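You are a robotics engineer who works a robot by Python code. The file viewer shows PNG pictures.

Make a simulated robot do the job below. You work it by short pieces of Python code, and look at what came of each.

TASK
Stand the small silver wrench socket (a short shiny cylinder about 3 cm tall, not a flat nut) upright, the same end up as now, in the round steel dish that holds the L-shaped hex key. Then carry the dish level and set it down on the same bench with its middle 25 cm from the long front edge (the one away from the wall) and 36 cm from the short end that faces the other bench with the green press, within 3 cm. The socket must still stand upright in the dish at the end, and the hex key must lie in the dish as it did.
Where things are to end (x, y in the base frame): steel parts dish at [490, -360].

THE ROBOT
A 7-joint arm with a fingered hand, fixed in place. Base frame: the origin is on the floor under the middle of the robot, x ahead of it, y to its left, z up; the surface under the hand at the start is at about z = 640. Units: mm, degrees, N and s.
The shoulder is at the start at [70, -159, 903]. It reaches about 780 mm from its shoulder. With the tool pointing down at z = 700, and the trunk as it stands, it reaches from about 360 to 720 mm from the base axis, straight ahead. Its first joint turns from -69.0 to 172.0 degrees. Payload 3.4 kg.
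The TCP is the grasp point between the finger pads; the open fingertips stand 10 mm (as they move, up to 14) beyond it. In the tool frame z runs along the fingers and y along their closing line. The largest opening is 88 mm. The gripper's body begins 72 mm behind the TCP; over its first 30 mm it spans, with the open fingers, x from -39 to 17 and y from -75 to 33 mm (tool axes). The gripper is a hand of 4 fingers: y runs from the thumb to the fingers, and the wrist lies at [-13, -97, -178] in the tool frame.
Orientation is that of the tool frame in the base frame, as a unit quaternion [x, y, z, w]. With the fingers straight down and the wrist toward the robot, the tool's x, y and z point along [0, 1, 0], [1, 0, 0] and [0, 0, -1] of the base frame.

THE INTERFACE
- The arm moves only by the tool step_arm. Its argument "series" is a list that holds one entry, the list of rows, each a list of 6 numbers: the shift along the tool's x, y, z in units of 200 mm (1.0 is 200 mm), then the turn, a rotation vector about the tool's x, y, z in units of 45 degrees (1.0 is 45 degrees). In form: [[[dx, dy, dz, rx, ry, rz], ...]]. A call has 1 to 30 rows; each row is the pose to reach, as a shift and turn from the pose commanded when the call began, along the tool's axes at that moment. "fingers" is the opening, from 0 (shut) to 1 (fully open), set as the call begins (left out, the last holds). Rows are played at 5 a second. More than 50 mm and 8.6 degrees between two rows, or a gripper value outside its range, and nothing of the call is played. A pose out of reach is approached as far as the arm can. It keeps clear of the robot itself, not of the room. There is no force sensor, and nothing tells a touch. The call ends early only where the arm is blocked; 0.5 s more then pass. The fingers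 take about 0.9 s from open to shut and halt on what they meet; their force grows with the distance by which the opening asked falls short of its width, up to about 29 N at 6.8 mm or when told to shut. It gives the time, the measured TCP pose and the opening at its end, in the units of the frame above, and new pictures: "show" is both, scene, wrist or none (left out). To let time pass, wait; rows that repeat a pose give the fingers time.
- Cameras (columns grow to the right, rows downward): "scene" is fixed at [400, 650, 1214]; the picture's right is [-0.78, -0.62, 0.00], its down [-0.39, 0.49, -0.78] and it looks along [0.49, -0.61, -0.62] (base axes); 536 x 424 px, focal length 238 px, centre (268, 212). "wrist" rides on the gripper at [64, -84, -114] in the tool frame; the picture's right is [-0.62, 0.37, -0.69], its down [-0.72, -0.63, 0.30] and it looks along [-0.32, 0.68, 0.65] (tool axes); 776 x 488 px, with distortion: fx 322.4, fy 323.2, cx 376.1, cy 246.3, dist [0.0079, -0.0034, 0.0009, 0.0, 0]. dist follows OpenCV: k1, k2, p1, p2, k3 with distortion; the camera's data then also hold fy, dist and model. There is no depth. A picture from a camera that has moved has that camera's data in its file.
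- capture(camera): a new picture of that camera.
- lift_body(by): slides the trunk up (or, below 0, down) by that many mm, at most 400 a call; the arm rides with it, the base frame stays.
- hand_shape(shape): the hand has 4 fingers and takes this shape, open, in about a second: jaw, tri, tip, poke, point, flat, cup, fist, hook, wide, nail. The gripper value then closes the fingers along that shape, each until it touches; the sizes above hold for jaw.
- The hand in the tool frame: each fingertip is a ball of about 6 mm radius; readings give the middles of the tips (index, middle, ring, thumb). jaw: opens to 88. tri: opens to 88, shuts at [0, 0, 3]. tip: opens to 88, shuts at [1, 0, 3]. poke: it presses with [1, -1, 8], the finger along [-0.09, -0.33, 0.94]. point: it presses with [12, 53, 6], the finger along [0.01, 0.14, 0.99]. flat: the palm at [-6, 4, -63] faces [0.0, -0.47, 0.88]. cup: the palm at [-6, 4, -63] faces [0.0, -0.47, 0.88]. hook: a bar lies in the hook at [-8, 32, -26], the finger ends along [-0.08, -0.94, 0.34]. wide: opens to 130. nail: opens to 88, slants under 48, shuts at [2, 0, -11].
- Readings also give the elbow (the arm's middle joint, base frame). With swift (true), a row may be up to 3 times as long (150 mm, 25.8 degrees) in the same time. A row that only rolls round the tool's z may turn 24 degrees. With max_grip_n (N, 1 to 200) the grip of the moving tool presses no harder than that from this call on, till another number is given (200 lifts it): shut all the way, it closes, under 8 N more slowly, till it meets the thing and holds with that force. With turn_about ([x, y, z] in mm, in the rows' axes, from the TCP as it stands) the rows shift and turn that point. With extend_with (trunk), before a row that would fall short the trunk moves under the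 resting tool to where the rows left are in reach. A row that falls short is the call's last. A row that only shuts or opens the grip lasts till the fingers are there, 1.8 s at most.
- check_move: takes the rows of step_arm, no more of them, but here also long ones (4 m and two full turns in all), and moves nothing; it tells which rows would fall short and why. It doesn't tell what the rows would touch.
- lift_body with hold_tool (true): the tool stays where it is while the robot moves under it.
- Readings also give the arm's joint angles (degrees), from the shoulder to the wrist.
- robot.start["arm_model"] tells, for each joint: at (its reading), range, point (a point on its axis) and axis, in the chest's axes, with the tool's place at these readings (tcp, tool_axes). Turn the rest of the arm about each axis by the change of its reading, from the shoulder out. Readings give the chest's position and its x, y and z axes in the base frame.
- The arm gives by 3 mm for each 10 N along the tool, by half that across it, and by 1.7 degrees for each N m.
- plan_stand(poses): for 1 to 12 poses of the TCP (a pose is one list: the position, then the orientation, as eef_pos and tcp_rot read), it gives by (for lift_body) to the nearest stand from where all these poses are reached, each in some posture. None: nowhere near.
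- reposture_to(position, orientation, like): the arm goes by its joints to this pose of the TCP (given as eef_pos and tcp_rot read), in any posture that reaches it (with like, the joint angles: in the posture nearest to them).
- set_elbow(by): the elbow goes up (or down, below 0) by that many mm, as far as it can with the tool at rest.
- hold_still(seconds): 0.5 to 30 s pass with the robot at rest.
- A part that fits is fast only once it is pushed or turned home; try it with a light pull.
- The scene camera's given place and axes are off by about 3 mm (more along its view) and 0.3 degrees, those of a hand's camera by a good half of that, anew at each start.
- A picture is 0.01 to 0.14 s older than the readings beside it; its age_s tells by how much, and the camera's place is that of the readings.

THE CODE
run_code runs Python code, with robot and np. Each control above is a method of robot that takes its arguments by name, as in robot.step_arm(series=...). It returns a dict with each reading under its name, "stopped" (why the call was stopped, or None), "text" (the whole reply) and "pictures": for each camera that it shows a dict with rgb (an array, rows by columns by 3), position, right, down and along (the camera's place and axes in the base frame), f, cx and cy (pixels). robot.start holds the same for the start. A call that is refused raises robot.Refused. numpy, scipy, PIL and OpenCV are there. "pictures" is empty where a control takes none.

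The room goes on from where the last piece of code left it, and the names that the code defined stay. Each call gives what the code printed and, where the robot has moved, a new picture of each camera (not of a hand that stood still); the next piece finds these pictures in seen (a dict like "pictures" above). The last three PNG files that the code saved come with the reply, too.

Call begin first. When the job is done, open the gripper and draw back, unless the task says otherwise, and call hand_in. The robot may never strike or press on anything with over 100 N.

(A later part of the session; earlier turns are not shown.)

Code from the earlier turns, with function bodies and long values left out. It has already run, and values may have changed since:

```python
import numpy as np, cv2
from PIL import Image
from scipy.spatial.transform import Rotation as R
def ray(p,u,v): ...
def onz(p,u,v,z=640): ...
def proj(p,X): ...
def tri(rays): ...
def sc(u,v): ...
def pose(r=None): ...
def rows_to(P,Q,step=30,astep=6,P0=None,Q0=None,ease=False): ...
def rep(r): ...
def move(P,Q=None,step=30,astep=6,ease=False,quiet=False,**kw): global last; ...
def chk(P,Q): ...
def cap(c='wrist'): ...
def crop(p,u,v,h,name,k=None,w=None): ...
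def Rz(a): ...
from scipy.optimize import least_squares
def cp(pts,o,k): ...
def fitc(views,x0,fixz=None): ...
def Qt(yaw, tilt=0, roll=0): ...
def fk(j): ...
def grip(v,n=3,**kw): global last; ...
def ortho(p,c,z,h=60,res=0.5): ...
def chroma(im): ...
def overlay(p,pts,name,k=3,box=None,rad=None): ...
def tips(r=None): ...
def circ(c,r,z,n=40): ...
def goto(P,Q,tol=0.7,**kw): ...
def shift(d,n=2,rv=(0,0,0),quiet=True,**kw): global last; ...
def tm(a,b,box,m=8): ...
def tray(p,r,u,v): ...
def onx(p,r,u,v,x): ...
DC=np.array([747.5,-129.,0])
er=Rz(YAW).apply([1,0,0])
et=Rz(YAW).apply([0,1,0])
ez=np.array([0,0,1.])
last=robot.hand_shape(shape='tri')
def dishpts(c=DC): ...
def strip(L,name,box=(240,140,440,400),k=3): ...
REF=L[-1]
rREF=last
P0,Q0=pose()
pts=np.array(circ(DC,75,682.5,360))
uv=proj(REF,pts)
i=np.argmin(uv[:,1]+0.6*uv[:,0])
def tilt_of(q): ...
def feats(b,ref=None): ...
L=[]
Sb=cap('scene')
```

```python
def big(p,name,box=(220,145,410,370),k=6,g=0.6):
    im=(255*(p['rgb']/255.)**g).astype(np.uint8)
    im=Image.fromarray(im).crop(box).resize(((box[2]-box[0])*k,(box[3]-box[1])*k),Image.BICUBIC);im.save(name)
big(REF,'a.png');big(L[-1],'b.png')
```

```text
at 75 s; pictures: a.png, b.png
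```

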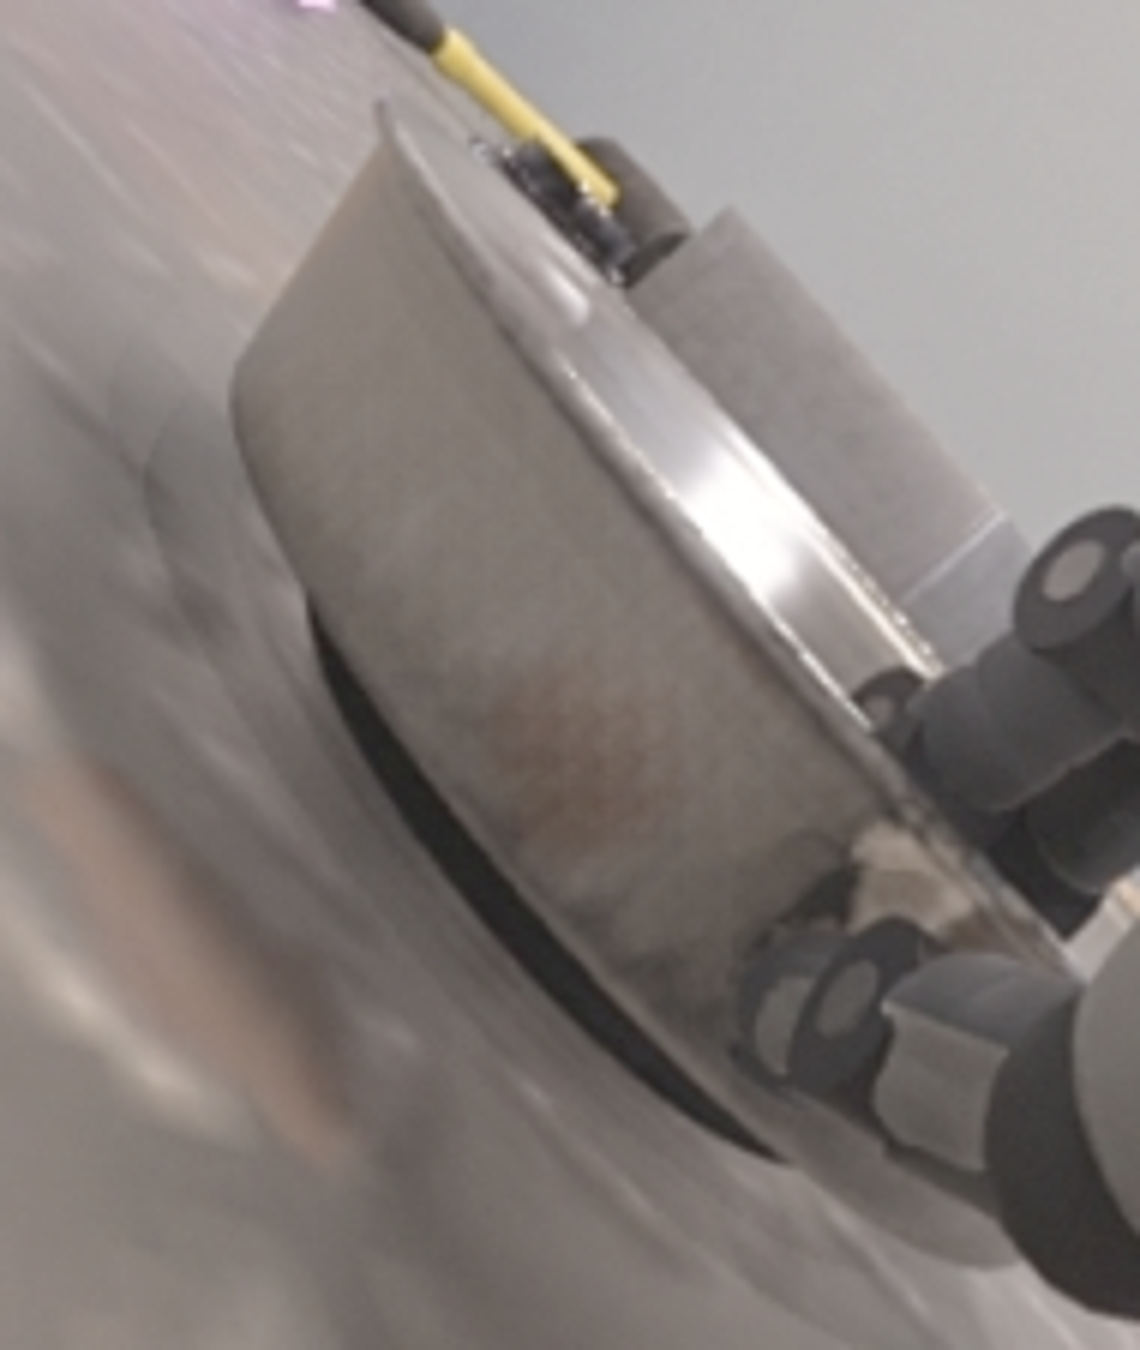

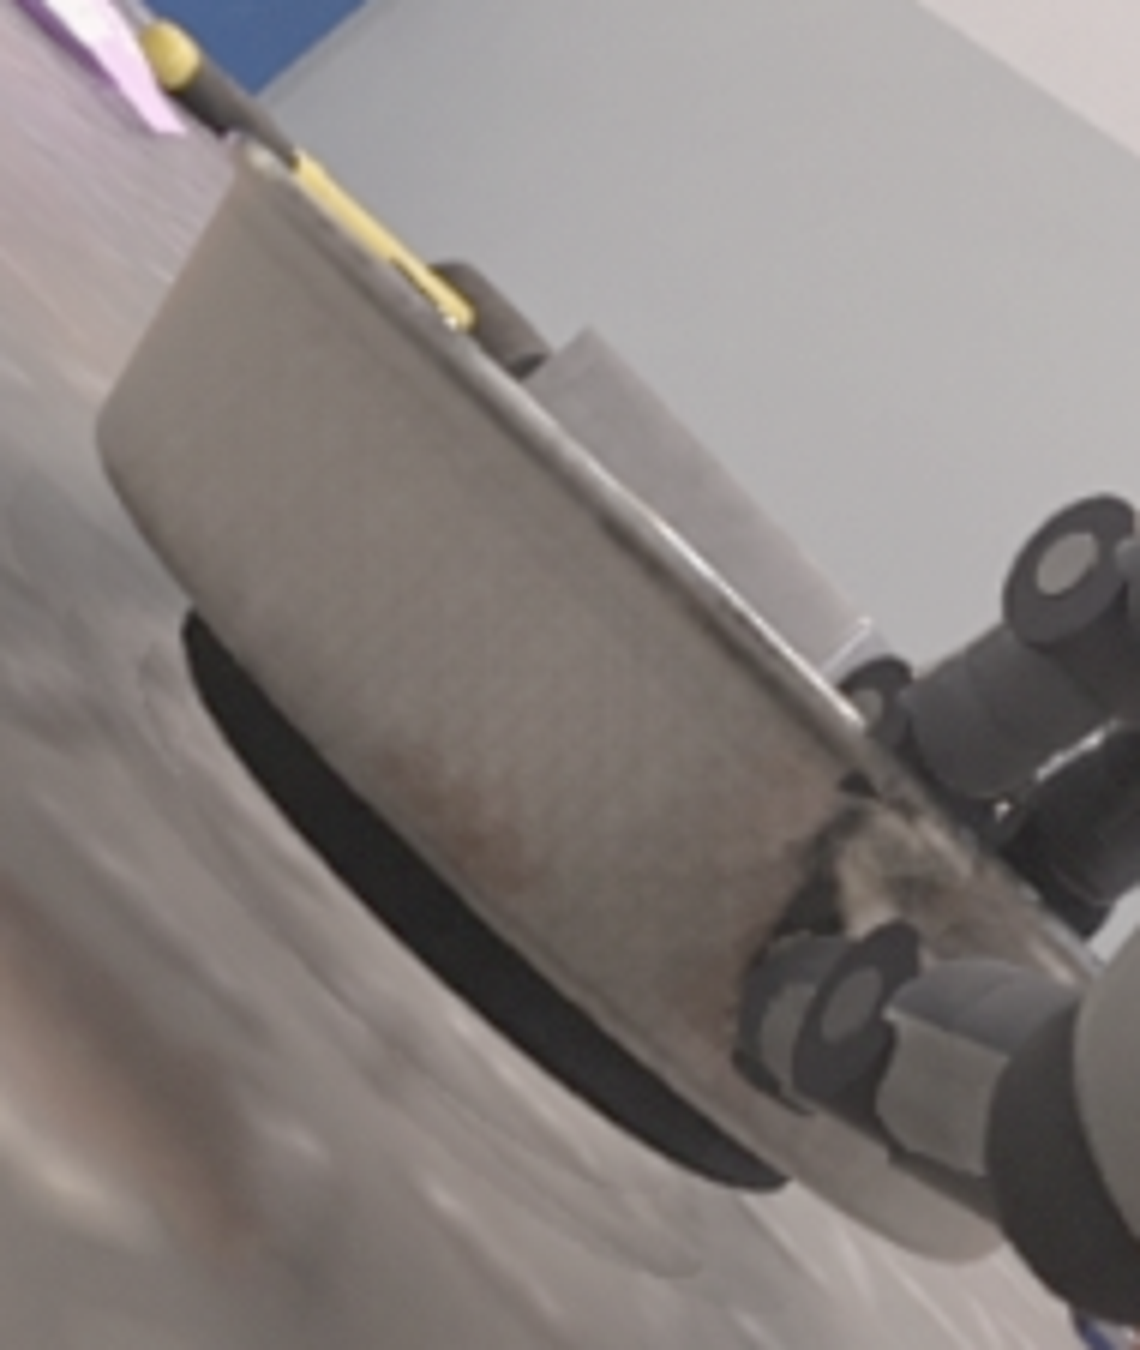

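```python
o6=(220,145)
E0=dict(rim=cp([(378,100),(400,150),(470,245),(565,368),(665,493),(778,620),(870,730),(1060,950),(480,168),(620,290),(750,440),(895,600),(935,660)],o6,6),
 bowl=cp([(230,410),(255,490),(310,600),(400,750),(500,865),(600,975),(700,1080),(790,1162),(880,1228),(975,1268)],o6,6),
 base=cp([(310,635),(335,710),(400,815),(490,925),(590,1035),(690,1120),(770,1160)],o6,6))
E1=dict(rim=cp([(235,135),(295,172),(390,260),(470,335),(560,420),(650,505),(750,608),(850,705),(1090,945)],o6,6),
 bowl=cp([(96,435),(125,510),(195,610),(300,705),(400,835),(500,925),(600,1030),(700,1112),(790,1180),(880,1240),(950,1263)],o6,6),
 base=cp([(180,635),(205,700),(280,795),(390,910),(500,1020),(600,1108),(690,1170),(760,1193)],o6,6))
E1['bowl'].pop(3);E1['bowl'].pop(4)
ang=np.linspace(0,2*np.pi,721)
def dres(p,E,c,n,geo):
    Rm=R.from_rotvec(np.array([-n[1],n[0],0.]));res=[]
    for k,(r,h) in geo.items():
        uv=proj(p,c+Rm.apply(np.stack([r*np.cos(ang),r*np.sin(ang),np.full_like(ang,h)],1)))
        a,b=uv[:-1],uv[1:];d=b-a
        for q in E.get(k,[]):
            t=np.clip(((q-a)*d).sum(1)/(d*d).sum(1),0,1);e=np.linalg.norm(a+t[:,None]*d-q,axis=1);i=e.argmin()
            res.append(e[i]*np.sign(d[i,0]*(q[1]-a[i,1])-d[i,1]*(q[0]-a[i,0])))
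    return np.array(res)
f=lambda x:dres(REF,E0,x[:3],(0,0),dict(rim=(75,41.5),bowl=(x[3],x[4]),base=(x[5],x[6])))
r0=least_squares(f,[747.5,-129,641,65,10,45,0],loss='soft_l1');print(r0.x,np.std(r0.fun))
GEO=dict(rim=(75,41.5),bowl=tuple(r0.x[3:5]),base=tuple(r0.x[5:7]))
def fitdish(p,E,x0):
    r=least_squares(lambda x:dres(p,E,x[:3],x[3:]/57.3,GEO),x0,loss='soft_l1');x=r.x
    n=np.array([x[3],x[4],0]);tl=np.linalg.norm(n)
    print('centre',x[:3],'droop',round(n@er,1),'roll(+ = left side low)',round(n@et,1),'lowest',round(x[2]+GEO['base'][1]-GEO['base'][0]*np.sin(np.radians(tl)),1),'rms',round(np.std(r.fun),2));return x
x=fitdish(REF,E0,[747,-129,641,0,0]);x1=fitdish(L[-1],E1,[743,-125,646,4,1])
```

```text
[ 736.3 -127.5  641.7   60.4   11.8   40.5    1.7] 0.5763856022781103
centre [ 736.1 -127.7  641.9] droop -0.1 roll(+ = left side low) 0.1 lowest 643.4 rms 0.56
centre [ 732.2 -124.7  647.7] droop 2.1 roll(+ = left side low) 3.3 lowest 646.6 rms 0.93
at 75 s; pictures: none, as the robot has not moved
```

```python
f=lambda x:np.r_[dres(REF,E0,x[:3],(0,0),dict(rim=(x[7],41.5),bowl=(x[3],x[4]),base=(x[5],x[6]))),(x[0]-747.5)/0.5,(x[1]+129)/2,(x[2]-641)/2]
r0=least_squares(f,[747.5,-129,641,65,10,45,0,75],loss='soft_l1');print(r0.x,np.std(r0.fun))
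GEO=dict(rim=(r0.x[7],41.5),bowl=tuple(r0.x[3:5]),base=tuple(r0.x[5:7]));C0=r0.x[:3]
gp_tool=np.array([0,1.,2.])
g0=pose(rREF)[0]+pose(rREF)[1].apply(gp_tool)-C0;GR,GH=np.hypot(*g0[:2]),g0[2];print(GR,GH)
def fitdish(p,E,x0,rd):
    P,Q=pose(rd);g=P+Q.apply(gp_tool)
    def f(x):
        Rm=R.from_rotvec(np.array([-x[4],x[3],0.])/57.3);l=Rm.inv().apply(g-x[:3])
        return np.r_[dres(p,E,x[:3],x[3:]/57.3,GEO),(np.hypot(*l[:2])-GR)/0.7,(l[2]-GH)/2]
    r=least_squares(f,x0,loss='soft_l1');x=r.x
    n=np.array([x[3],x[4],0]);tl=np.linalg.norm(n)
    print('centre',x[:3],'droop',round(n@er,1),'roll(+ = left side low)',round(n@et,1),'lowest over bench',round(x[2]-C0[2]-GEO['base'][0]*np.sin(np.radians(tl)),1),'rms',round(np.std(r.fun),2),r.fun[-2:]);return x
x=fitdish(REF,E0,[747,-129,641,0,0],rREF);x1=fitdish(L[-1],E1,[743,-125,646,4,1],last)
def showfit(p,x,name,box=(200,130,420,390),k=5):
    Rm=R.from_rotvec(np.array([-x[4],x[3],0.])/57.3);pts=[]
    for r,h in GEO.values(): pts+=list(x[:3]+Rm.apply(np.array(circ((0,0),r,h,90))))
    q=dict(p);q['rgb']=(255*(p['rgb']/255.)**0.6).astype(np.uint8);overlay(q,pts,name,k=k,box=box)
showfit(REF,x,'a.png');showfit(L[-1],x1,'b.png')
```

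```text
[ 747.5 -129.   641.    63.7   10.2   42.7   -0.5   79. ] 0.5495289120976142
68.91384800886492 25.648803305697697
centre [ 747.5 -129.1  641.1] droop -0.0 roll(+ = left side low) 0.1 lowest over bench -0.0 rms 0.55 [-0.1 -0. ]
centre [ 746.  -125.8  648. ] droop 0.8 roll(+ = left side low) 3.6 lowest over bench 4.2 rms 1.0 [-0.8  0.4]
at 75 s; pictures: a.png, b.png
```

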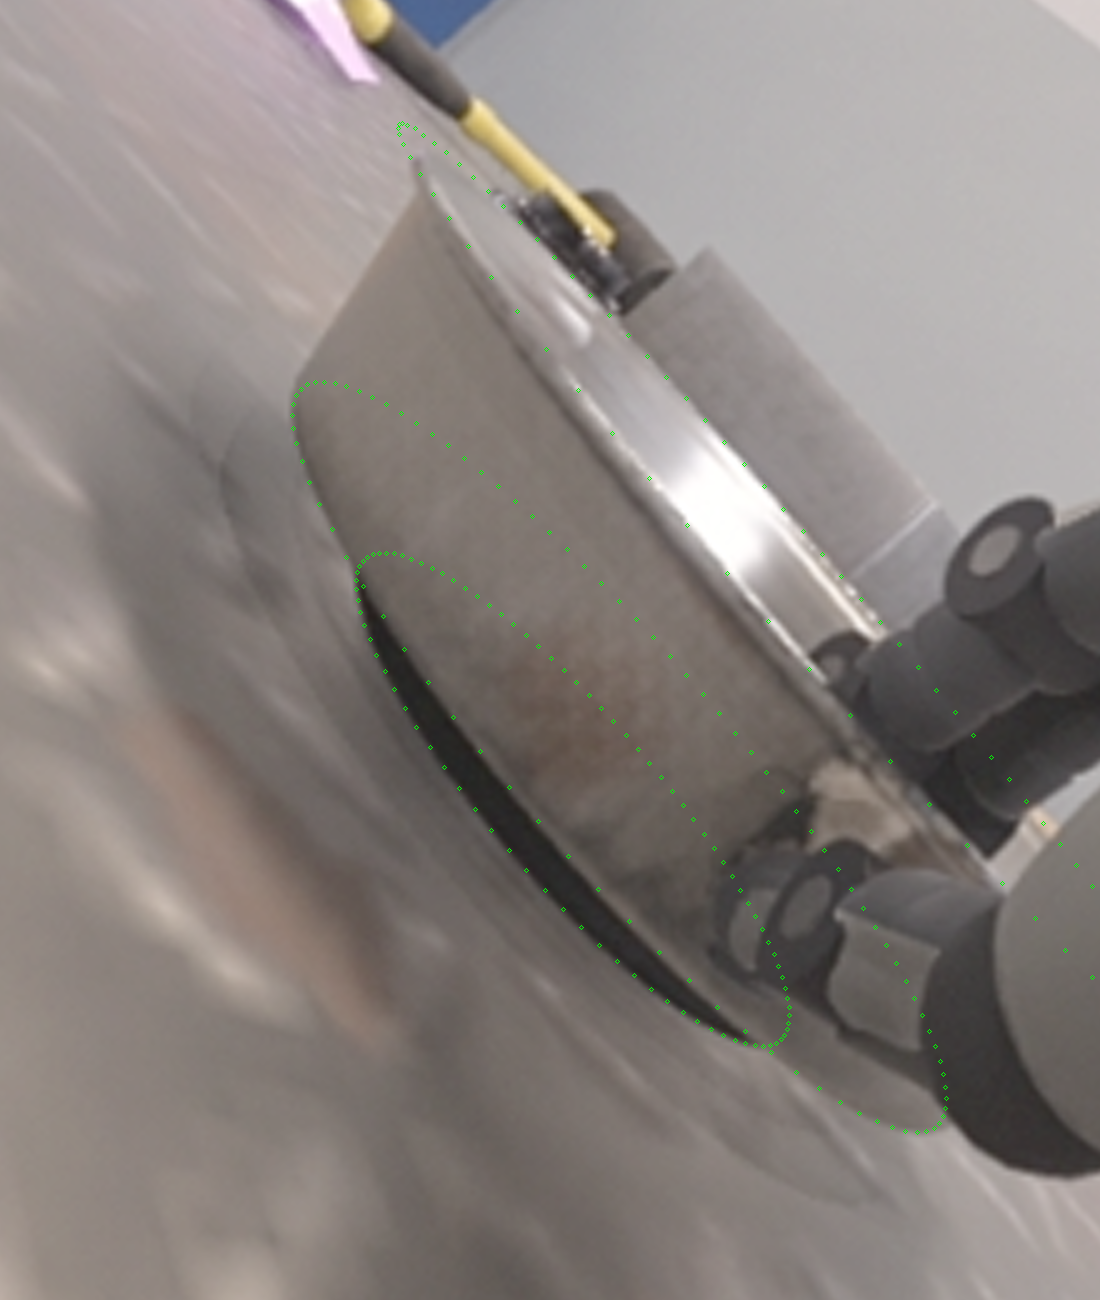

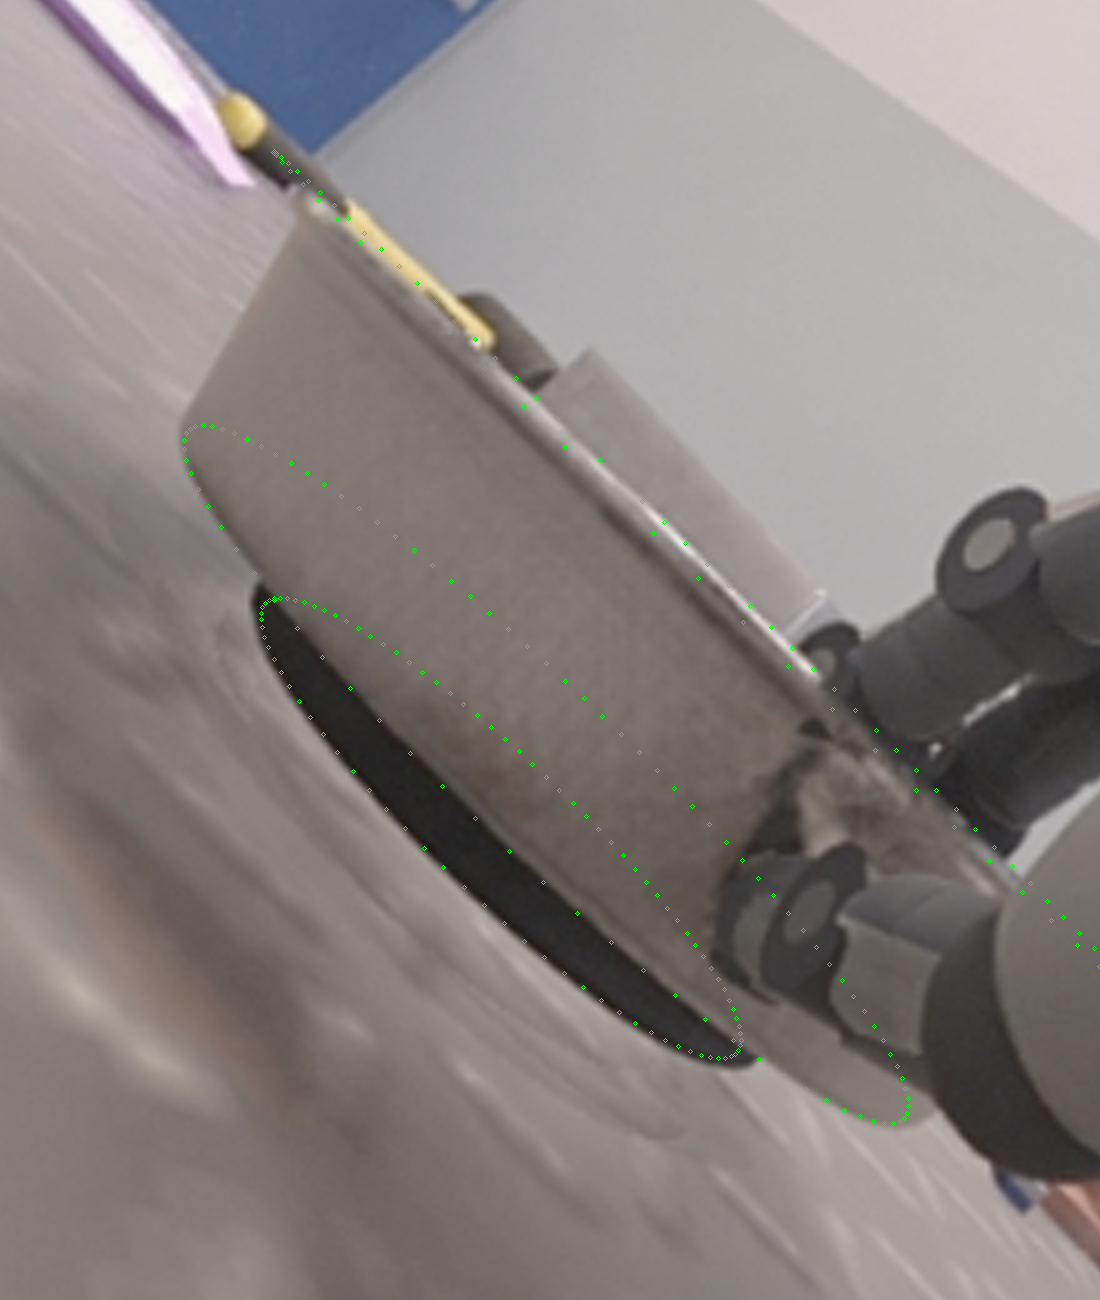

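```python
CUR=L[-1];rCUR=last
def tipres(p,c,n,r,h,q):
    Rm=R.from_rotvec(np.array([-n[1],n[0],0.]))
    uv=proj(p,c+Rm.apply(np.stack([r*np.cos(ang),r*np.sin(ang),np.full_like(ang,h)],1)))
    d=np.array([0.68,0.73]);return 2*((uv@d).min()-np.array(q)@d)
def grres(rd,x,gr,gh):
    P,Q=pose(rd);g=P+Q.apply(gp_tool);l=R.from_rotvec(np.array([-x[4],x[3],0.])/57.3).inv().apply(g-x[:3]);return np.hypot(*l[:2]),l[2]
def f(x):
    geo=dict(rim=(x[7],x[8]),bowl=(x[3],x[4]),base=(x[5],0));y=x[9:14];a=np.r_[x[:3],x[14],x[15]]
    g0=grres(rREF,a,0,0);g1=grres(rCUR,y,0,0)
    return np.r_[dres(REF,E0,x[:3],a[3:]/57.3,geo),tipres(REF,x[:3],a[3:]/57.3,x[7],x[8],E0['rim'][0]),
      dres(CUR,E1,y[:3],y[3:]/57.3,geo),tipres(CUR,y[:3],y[3:]/57.3,x[7],x[8],E1['rim'][0]),
      (x[0]-747.5)/2,(x[1]+129)/2,(x[2]-641)/2,(x[7]-75)/0.3,x[6],x[14]/0.3,x[15]/0.3,(g1[0]-g0[0])/1.5,(g1[1]-g0[1])/2]
r0=least_squares(f,[747.5,-129,641,65,10,45,0,75,41.5,746,-125,647,2,3,0,0]);z=r0.x;print(z,np.std(r0.fun),r0.fun[-9:])
GEO=dict(rim=(z[7],z[8]),bowl=(z[3],z[4]),base=(z[5],0));C0=z[:3];GR,GH=grres(rREF,np.r_[z[:3],z[14:16]],0,0)
y=z[9:14];n=np.r_[y[3:]-z[14:16],0];print('droop',n@er,'roll',n@et,'low',y[2]-C0[2]-z[5]*np.sin(np.radians(np.linalg.norm(n))))
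showfit(REF,np.r_[z[:3],z[14:16]],'a.png');showfit(CUR,y,'b.png')
```

```text
[ 747.3 -129.2  641.6   63.2    9.4   44.2   -0.    75.    40.8  744.8
 -125.7  646.7    2.7    3.2   -0.2    0.3] 0.5938864183144011 [-0.1 -0.1  0.3  0.1 -0.  -0.6  0.8 -0.3 -0.2]
droop 3.3415429020240692 roll 2.456032990005843 low 1.9501774067487263
at 75 s; pictures: a.png, b.png
```

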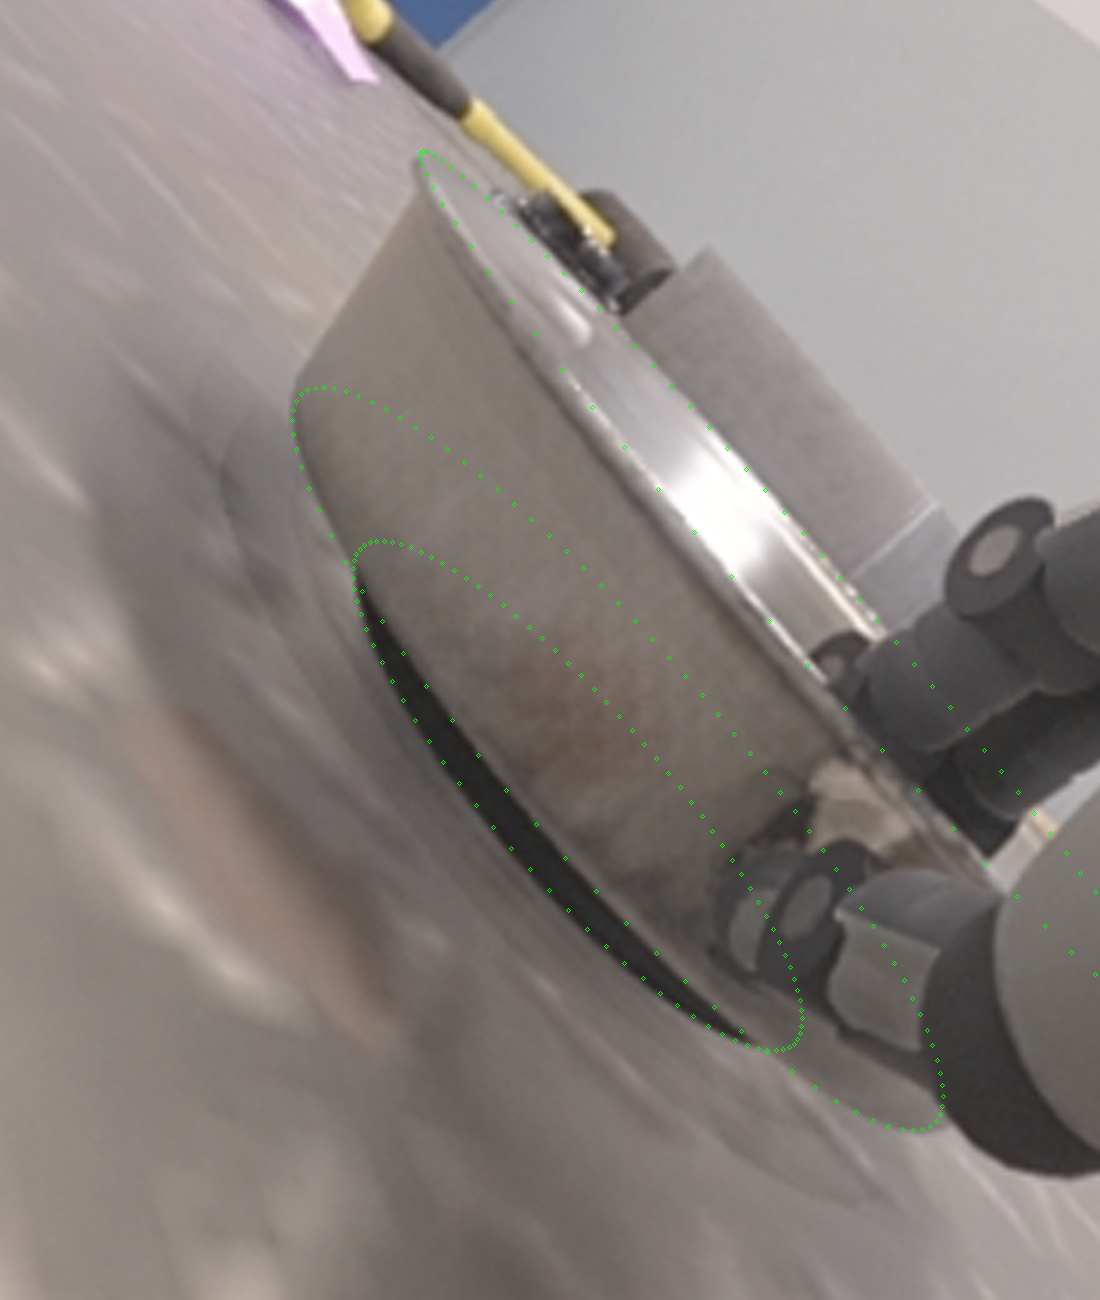

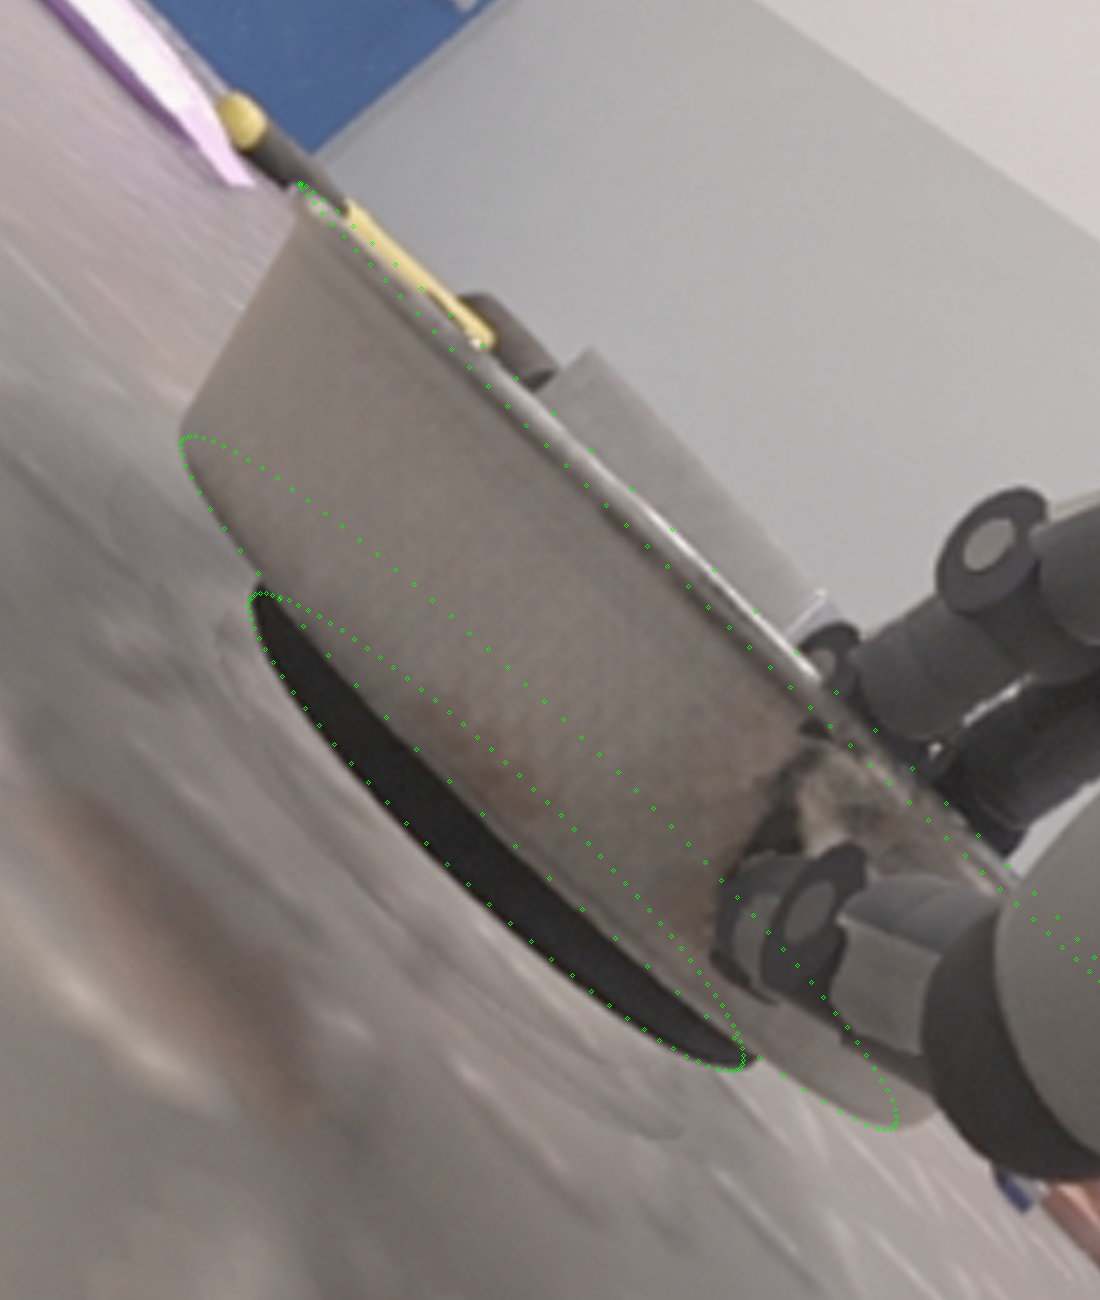

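```python
def feats(b,ref):
    print('  lbot',tm(ref,b,(230,200,250,235),14),'baseL',tm(ref,b,(246,242,268,275),14),'baseR',tm(ref,b,(325,325,354,348),14),'tilt',round(tilt_of(pose()[1]),1))
L=[]
shift([0,0,0],n=3,rv=-1.5*et);L.append(cap());print(last['eef_pos'],last['fingertips']);feats(L[-1],CUR)
for k in range(2):
    shift([0,0,2.5],n=3);L.append(cap());print(last['eef_pos'],last['fingertips']);feats(L[-1],CUR)
strip(L,'a.png',box=(210,140,410,400))
```

```text
[677.8, -139.7, 675.5] [[8.3, 5.1, 3.1], [-8.4, 5.8, 3.7], [-20.6, -3.9, -55.5], [0.1, -3.5, 0.9]]
  lbot (2.75, 0.0, 0.95) baseL (1.75, 0.0, 0.98) baseR (0.75, 1.5, 0.99) tilt 49.0
[678.0, -139.7, 676.6] [[8.3, 5.1, 3.1], [-8.4, 5.8, 3.7], [-20.6, -3.9, -55.5], [0.1, -3.5, 0.9]]
  lbot (2.75, -0.5, 0.93) baseL (1.5, -0.25, 0.98) baseR (0.25, 1.25, 0.98) tilt 49.1
[676.6, -140.3, 681.1] [[7.1, 5.4, 3.3], [-6.7, 5.7, 4.2], [-20.6, -3.9, -55.5], [0.1, -3.5, 0.9]]
  lbot (2.5, -2.25, 0.89) baseL (1.0, -1.0, 0.96) baseR (-0.5, 1.5, 0.96) tilt 49.1
at 78 s; pictures: scene, wrist, a.png
```

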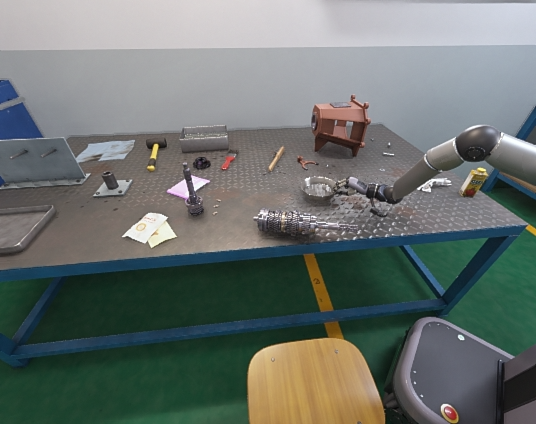

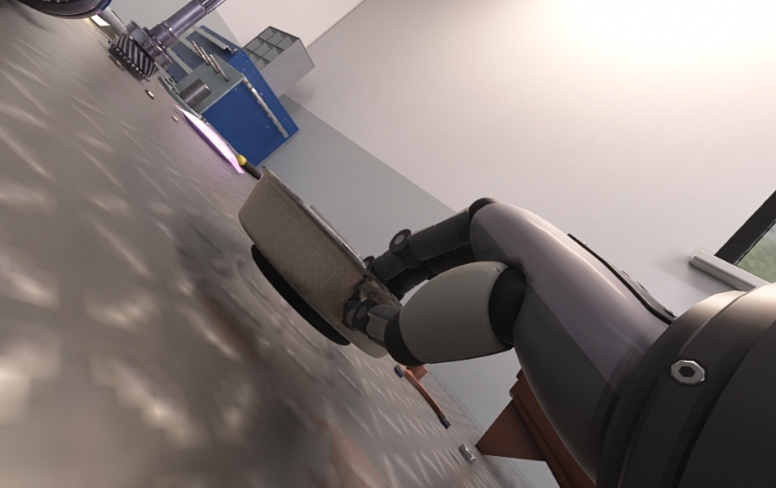

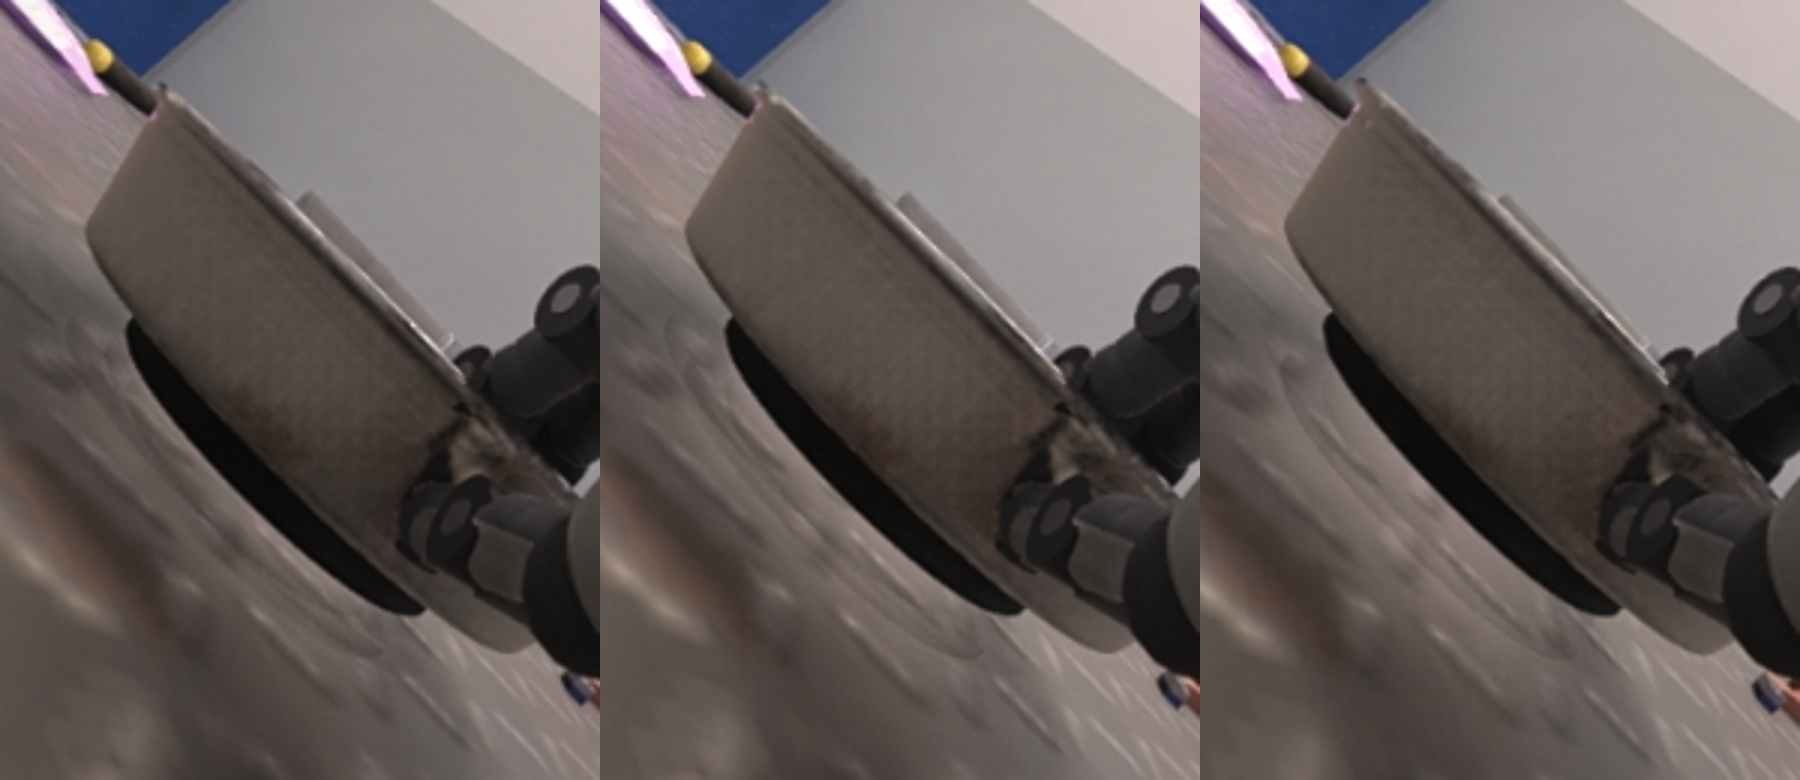

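```python
from scipy.ndimage import map_coordinates
def Rn(x): return R.from_rotvec(np.array([-x[4],x[3],0.])/57.3)
def model_pts(p,x,geo):
    Rm=Rn(x);cl=Rm.inv().apply(p['position']-x[:3]);a0=np.arctan2(cl[1],cl[0]);dist=np.hypot(*cl[:2]);out=[]
    def arc(r,h,as_): return np.stack([r*np.cos(a0+as_),r*np.sin(a0+as_),np.full(len(as_),h)],1)
    def tang(as_): return np.stack([-np.sin(a0+as_),np.cos(a0+as_),0*as_],1)
    for k,as_ in (('base',np.radians(np.linspace(-68,68,24))),('bowl',np.radians(np.r_[np.linspace(-66,12,16),np.linspace(28,58,7)]))):
        out.append((k,arc(*geo[k],as_),tang(as_)))
    as_=np.radians(np.linspace(-55,-5,12)) if cl[2]<geo['rim'][1] else np.radians(np.linspace(-110,-175,12))
    out.append(('rim',arc(*geo['rim'],as_),tang(as_)))
    (r1,h1),(r2,h2)=geo['wall'];sl=(r2-r1)/(h2-h1);rc=r1+sl*(cl[2]-h1);a=-np.arccos(rc/dist)
    A,B=arc(r1,h1,np.array([a]))[0],arc(r2,h2,np.array([a]))[0];t=np.linspace(0.2,0.75,8)[:,None]
    out.append(('wall',A+t*(B-A),np.tile((B-A)/np.linalg.norm(B-A),(8,1))))
    X=np.vstack([o[1] for o in out]);T=np.vstack([o[2] for o in out])
    uv=proj(p,x[:3]+Rm.apply(X));t=proj(p,x[:3]+Rm.apply(X+0.5*T))-uv;t/=np.linalg.norm(t,axis=1)[:,None]
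    return uv,np.stack([-t[:,1],t[:,0]],1)
def edges(p,x,geo,w):
    im=cv2.GaussianBlur(((p['rgb']/255.)**0.6).astype(np.float32),(0,0),0.8)
    uv,n=model_pts(p,x,geo);ss=np.arange(-w,w+.01,0.25);t=np.stack([n[:,1],-n[:,0]],1);g=0
    for c in range(3):
        pr=0
        for o in (-1.5,0,1.5):
            S=uv[:,None]+ss[None,:,None]*n[:,None]+o*t[:,None];pr=pr+map_coordinates(im[...,c],[S[...,1],S[...,0]],order=3)
        g=g+np.gradient(pr,axis=1)**2
    g=np.sqrt(g)*np.exp(-(ss/(1.5*w))**2);i=g.argmax(1)
    return uv+ss[i][:,None]*n
def eres(p,x,geo,e):
    uv,n=model_pts(p,x,geo);return ((e-uv)*n).sum(1)
GEO['wall']=((64,10),(74.5,40));GEO['rim']=(74.5,41.5)
xa=np.r_[z[:3],z[14:16]];xb=z[9:14].copy();gv=np.array([74.5,41.5,63.2,9.4,44.2,64,74.5])
def mk(g): return dict(rim=(g[0],g[1]),bowl=(g[2],g[3]),base=(g[4],0),wall=((g[5],10),(g[6],40)))
xc=xb.copy();xc[2]+=6;xc[3]-=1.5
for w in (5,3,2,2):
    geo=mk(gv);ea,eb,ec=edges(REF,xa,geo,w),edges(CUR,xb,geo,w),edges(L[-1],xc,geo,w)
    def f(v):
        geo=mk(v[15:]);a,b,c=v[:5],v[5:10],v[10:15];g0=np.array(grres(rREF,a,0,0))
        return np.r_[eres(REF,a,geo,ea),eres(CUR,b,geo,eb),eres(L[-1],c,geo,ec),(a[:3]-[747.5,-129,641])/2,a[3:]/0.3,(v[15]-74.5)/0.3,(np.array(grres(rCUR,b,0,0))-g0)/2,(np.array(grres(last,c,0,0))-g0)/2]
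    r0=least_squares(f,np.r_[xa,xb,xc,gv],loss='cauchy',f_scale=0.6);xa,xb,xc,gv=r0.x[:5],r0.x[5:10],r0.x[10:15],r0.x[15:]
    print(xa,xb,xc,gv,np.median(abs(r0.fun)))
GEO2=mk(gv);G0=np.array(grres(rREF,xa,0,0))
def say(x):
    n=np.r_[x[3:]-xa[3:],0];print('  centre',x[:3],'droop',round(n@er,1),'roll',round(n@et,1),'low',round(x[2]-xa[2]-44*np.sin(np.radians(np.linalg.norm(n))),1))
say(xb);say(xc)
def drawe(p,x,name):
    k=5;im=cv2.resize((255*(p['rgb']/255.)**0.6).astype(np.uint8),None,fx=k,fy=k,interpolation=cv2.INTER_CUBIC).copy()
    for (u,v),(a,b) in zip(model_pts(p,x,GEO2)[0],edges(p,x,GEO2,2)):
        cv2.circle(im,(int((u+.5)*k),int((v+.5)*k)),3,(0,255,0),-1);cv2.circle(im,(int((a+.5)*k),int((b+.5)*k)),2,(255,0,0),-1)
    Image.fromarray(im[140*k:380*k,210*k:420*k]).save(name)
drawe(L[-1],xc,'a.png');drawe(REF,xa,'b.png')
```

```text
[ 747.6 -128.7  641.    -0.6   -0.1] [ 743.4 -126.   648.     0.4    3.8] [ 745.7 -122.8  652.6    0.3    1.2] [74.5 41.4 63.8 10.7 43.3 64.4 72.4] 0.15321696100894794
[ 747.6 -128.8  641.    -0.6   -0. ] [ 743.5 -126.   648.     0.3    3.8] [ 745.1 -122.9  652.5    0.4    1.3] [74.5 41.3 64.1 10.8 43.4 64.5 72.2] 0.1404925036140294
[ 747.6 -128.8  641.    -0.5   -0. ] [ 743.5 -125.9  648.     0.3    3.7] [ 745.1 -123.   652.5    0.4    1.3] [74.5 41.4 64.1 10.8 43.4 64.4 72.3] 0.0699317623876422
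[ 747.6 -128.7  641.    -0.5   -0. ] [ 743.6 -125.9  648.     0.3    3.7] [ 745.1 -123.   652.5    0.4    1.3] [74.5 41.4 64.1 10.8 43.4 64.4 72.2] 0.10972846031388112
  centre [ 743.6 -125.9  648. ] droop 1.5 roll 3.6 low 4.0
  centre [ 745.1 -123.   652.5] droop 1.2 roll 1.1 low 10.2
at 78 s; pictures: a.png, b.png
```

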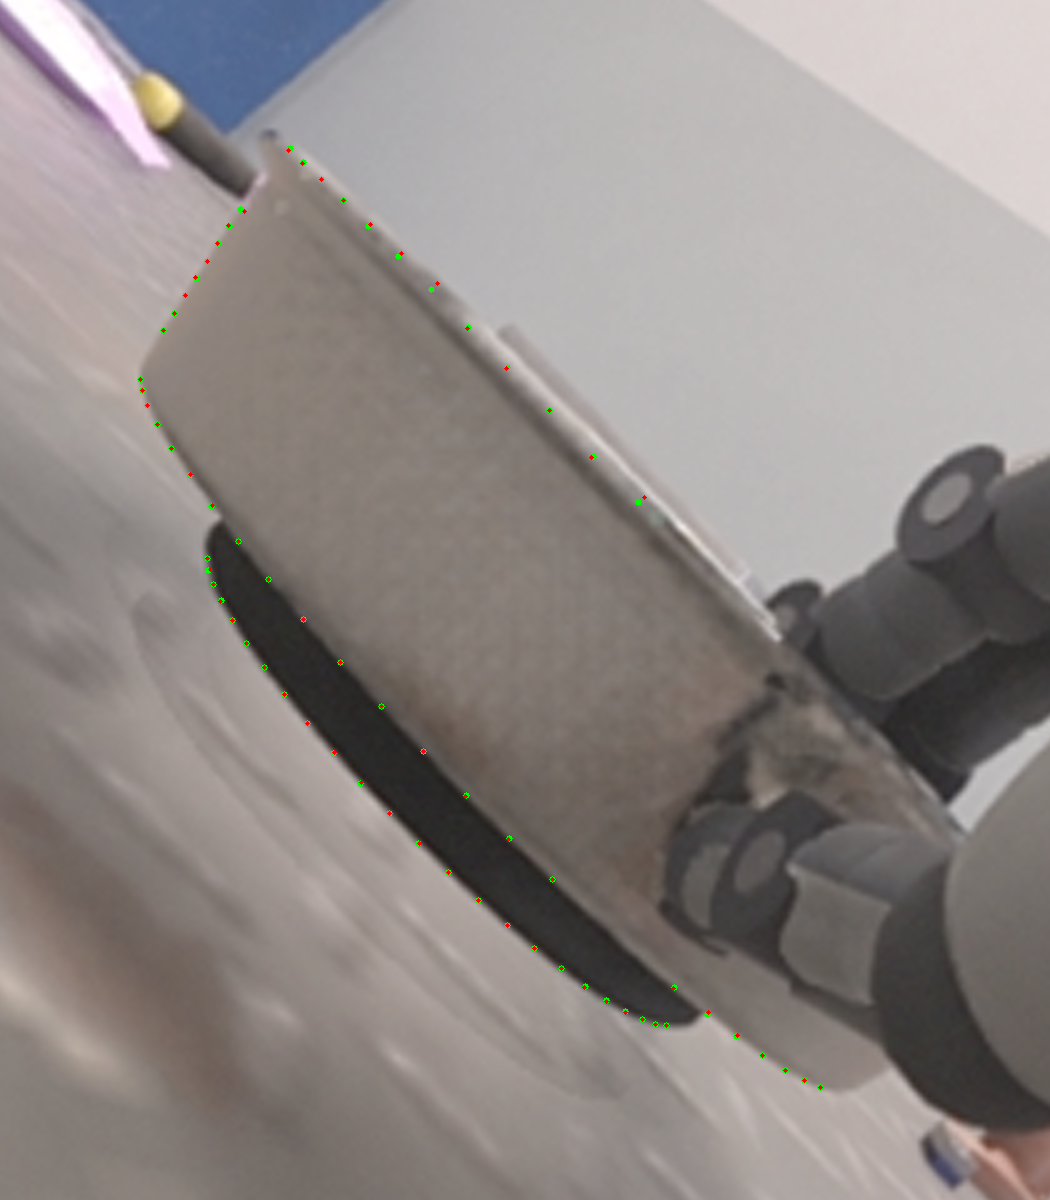

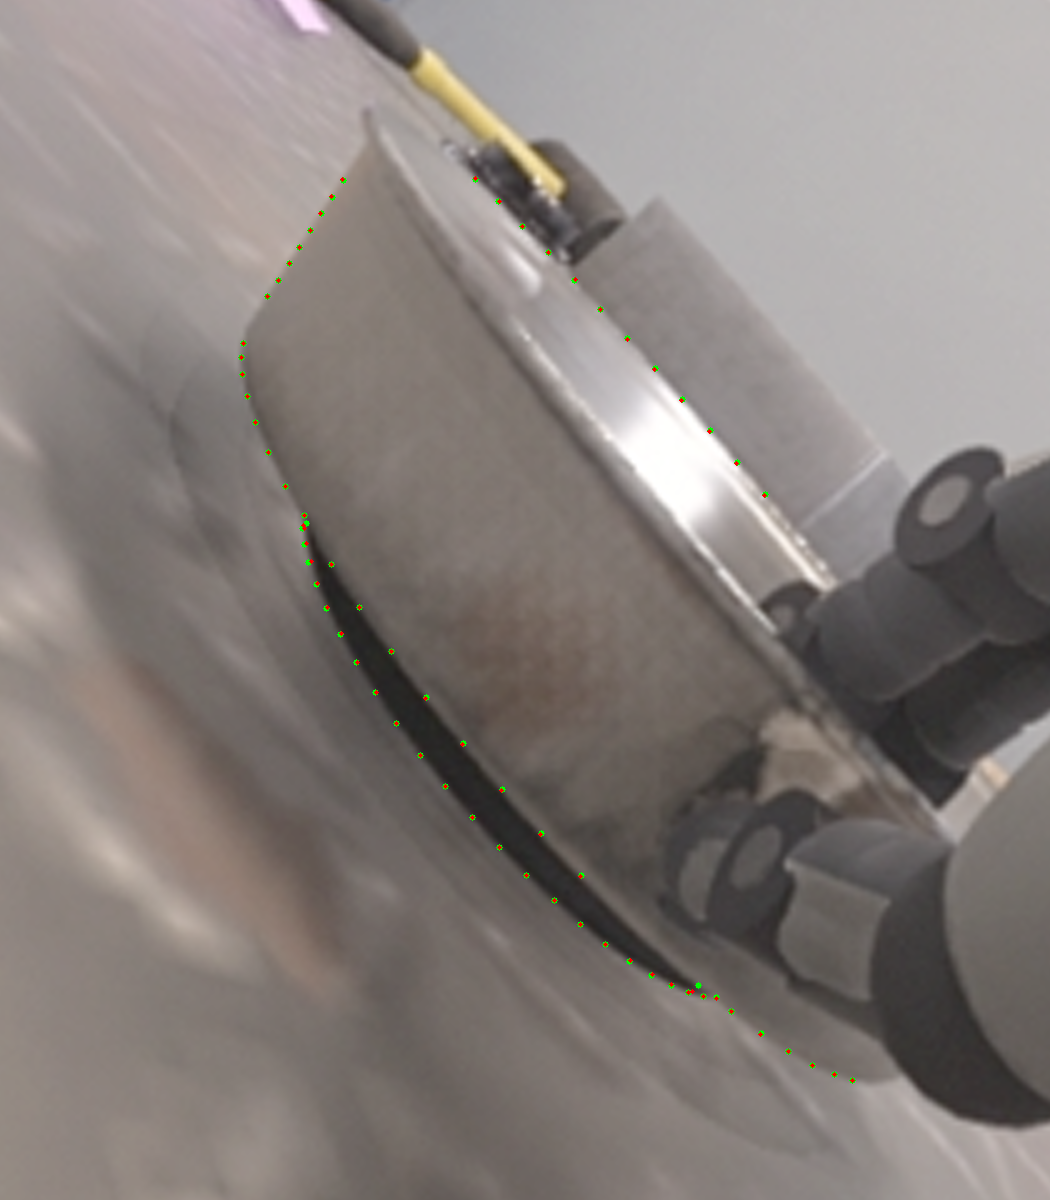

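```python
xT=xc.copy();rT=last
def track(name=None):
    global xT,rT,WT
    p=cap();WT=p
    P1,Q1=pose(rT);P2,Q2=pose();dQ=Q2*Q1.inv()
    c=P2+dQ.apply(xT[:3]-P1);n=dQ.apply(Rn(xT).apply([0,0,1]));x=np.r_[c,n[:2]*57.3]
    for w in (6,4,2,2):
        e=edges(p,x,GEO2,w)
        r=least_squares(lambda v:np.r_[eres(p,v,GEO2,e),(np.array(grres(last,v,0,0))-G0)/2],x,loss='cauchy',f_scale=0.6);x=r.x
    xT=x;rT=last;say(x)
    nl=Q2.inv().apply(Rn(x).apply([0,0,1]));print('    in tool: centre',Q2.inv().apply(x[:3]-P2),'pitch',round(np.degrees(np.arctan2(nl[1],-nl[2])),1),'roll',round(np.degrees(np.arcsin(nl[0])),1),'res',round(float(np.median(abs(r.fun))),2),'tcp',last['eef_pos'],'t',last['time'])
    if name: drawe(p,x,name)
    return x
track()
shift([0,0,10],n=6);track()
last=robot.hold_still(seconds=2);track('a.png')
Sb=cap('scene');crop(Sb,*proj(Sb,pose()[0]+[-60,0,0]),40,'c.png',k=12,w=60)
```

```text
centre [ 745.1 -123.   652.5] droop 1.2 roll 1.1 low 10.2
    in tool: centre [ 4.8 24.5 72. ] pitch 49.7 roll 1.2 res 0.02 tcp [676.6, -140.3, 681.1] t 77.9
  centre [ 746.3 -124.2  662.7] droop 1.2 roll 1.2 low 20.4
    in tool: centre [ 2.  23.4 71.4] pitch 49.9 roll 1.0 res 0.02 tcp [678.5, -138.4, 691.7] t 79.6
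  centre [ 749.7 -123.9  665.5] droop -0.0 roll -0.1 low 24.4
    in tool: centre [ 2.5 24.9 72.1] pitch 49.0 roll -0.2 res 0.89 tcp [680.2, -138.9, 693.3] t 81.6
c.png origin 291 156 scale 12
at 82 s; pictures: scene, wrist, a.png, c.png
```

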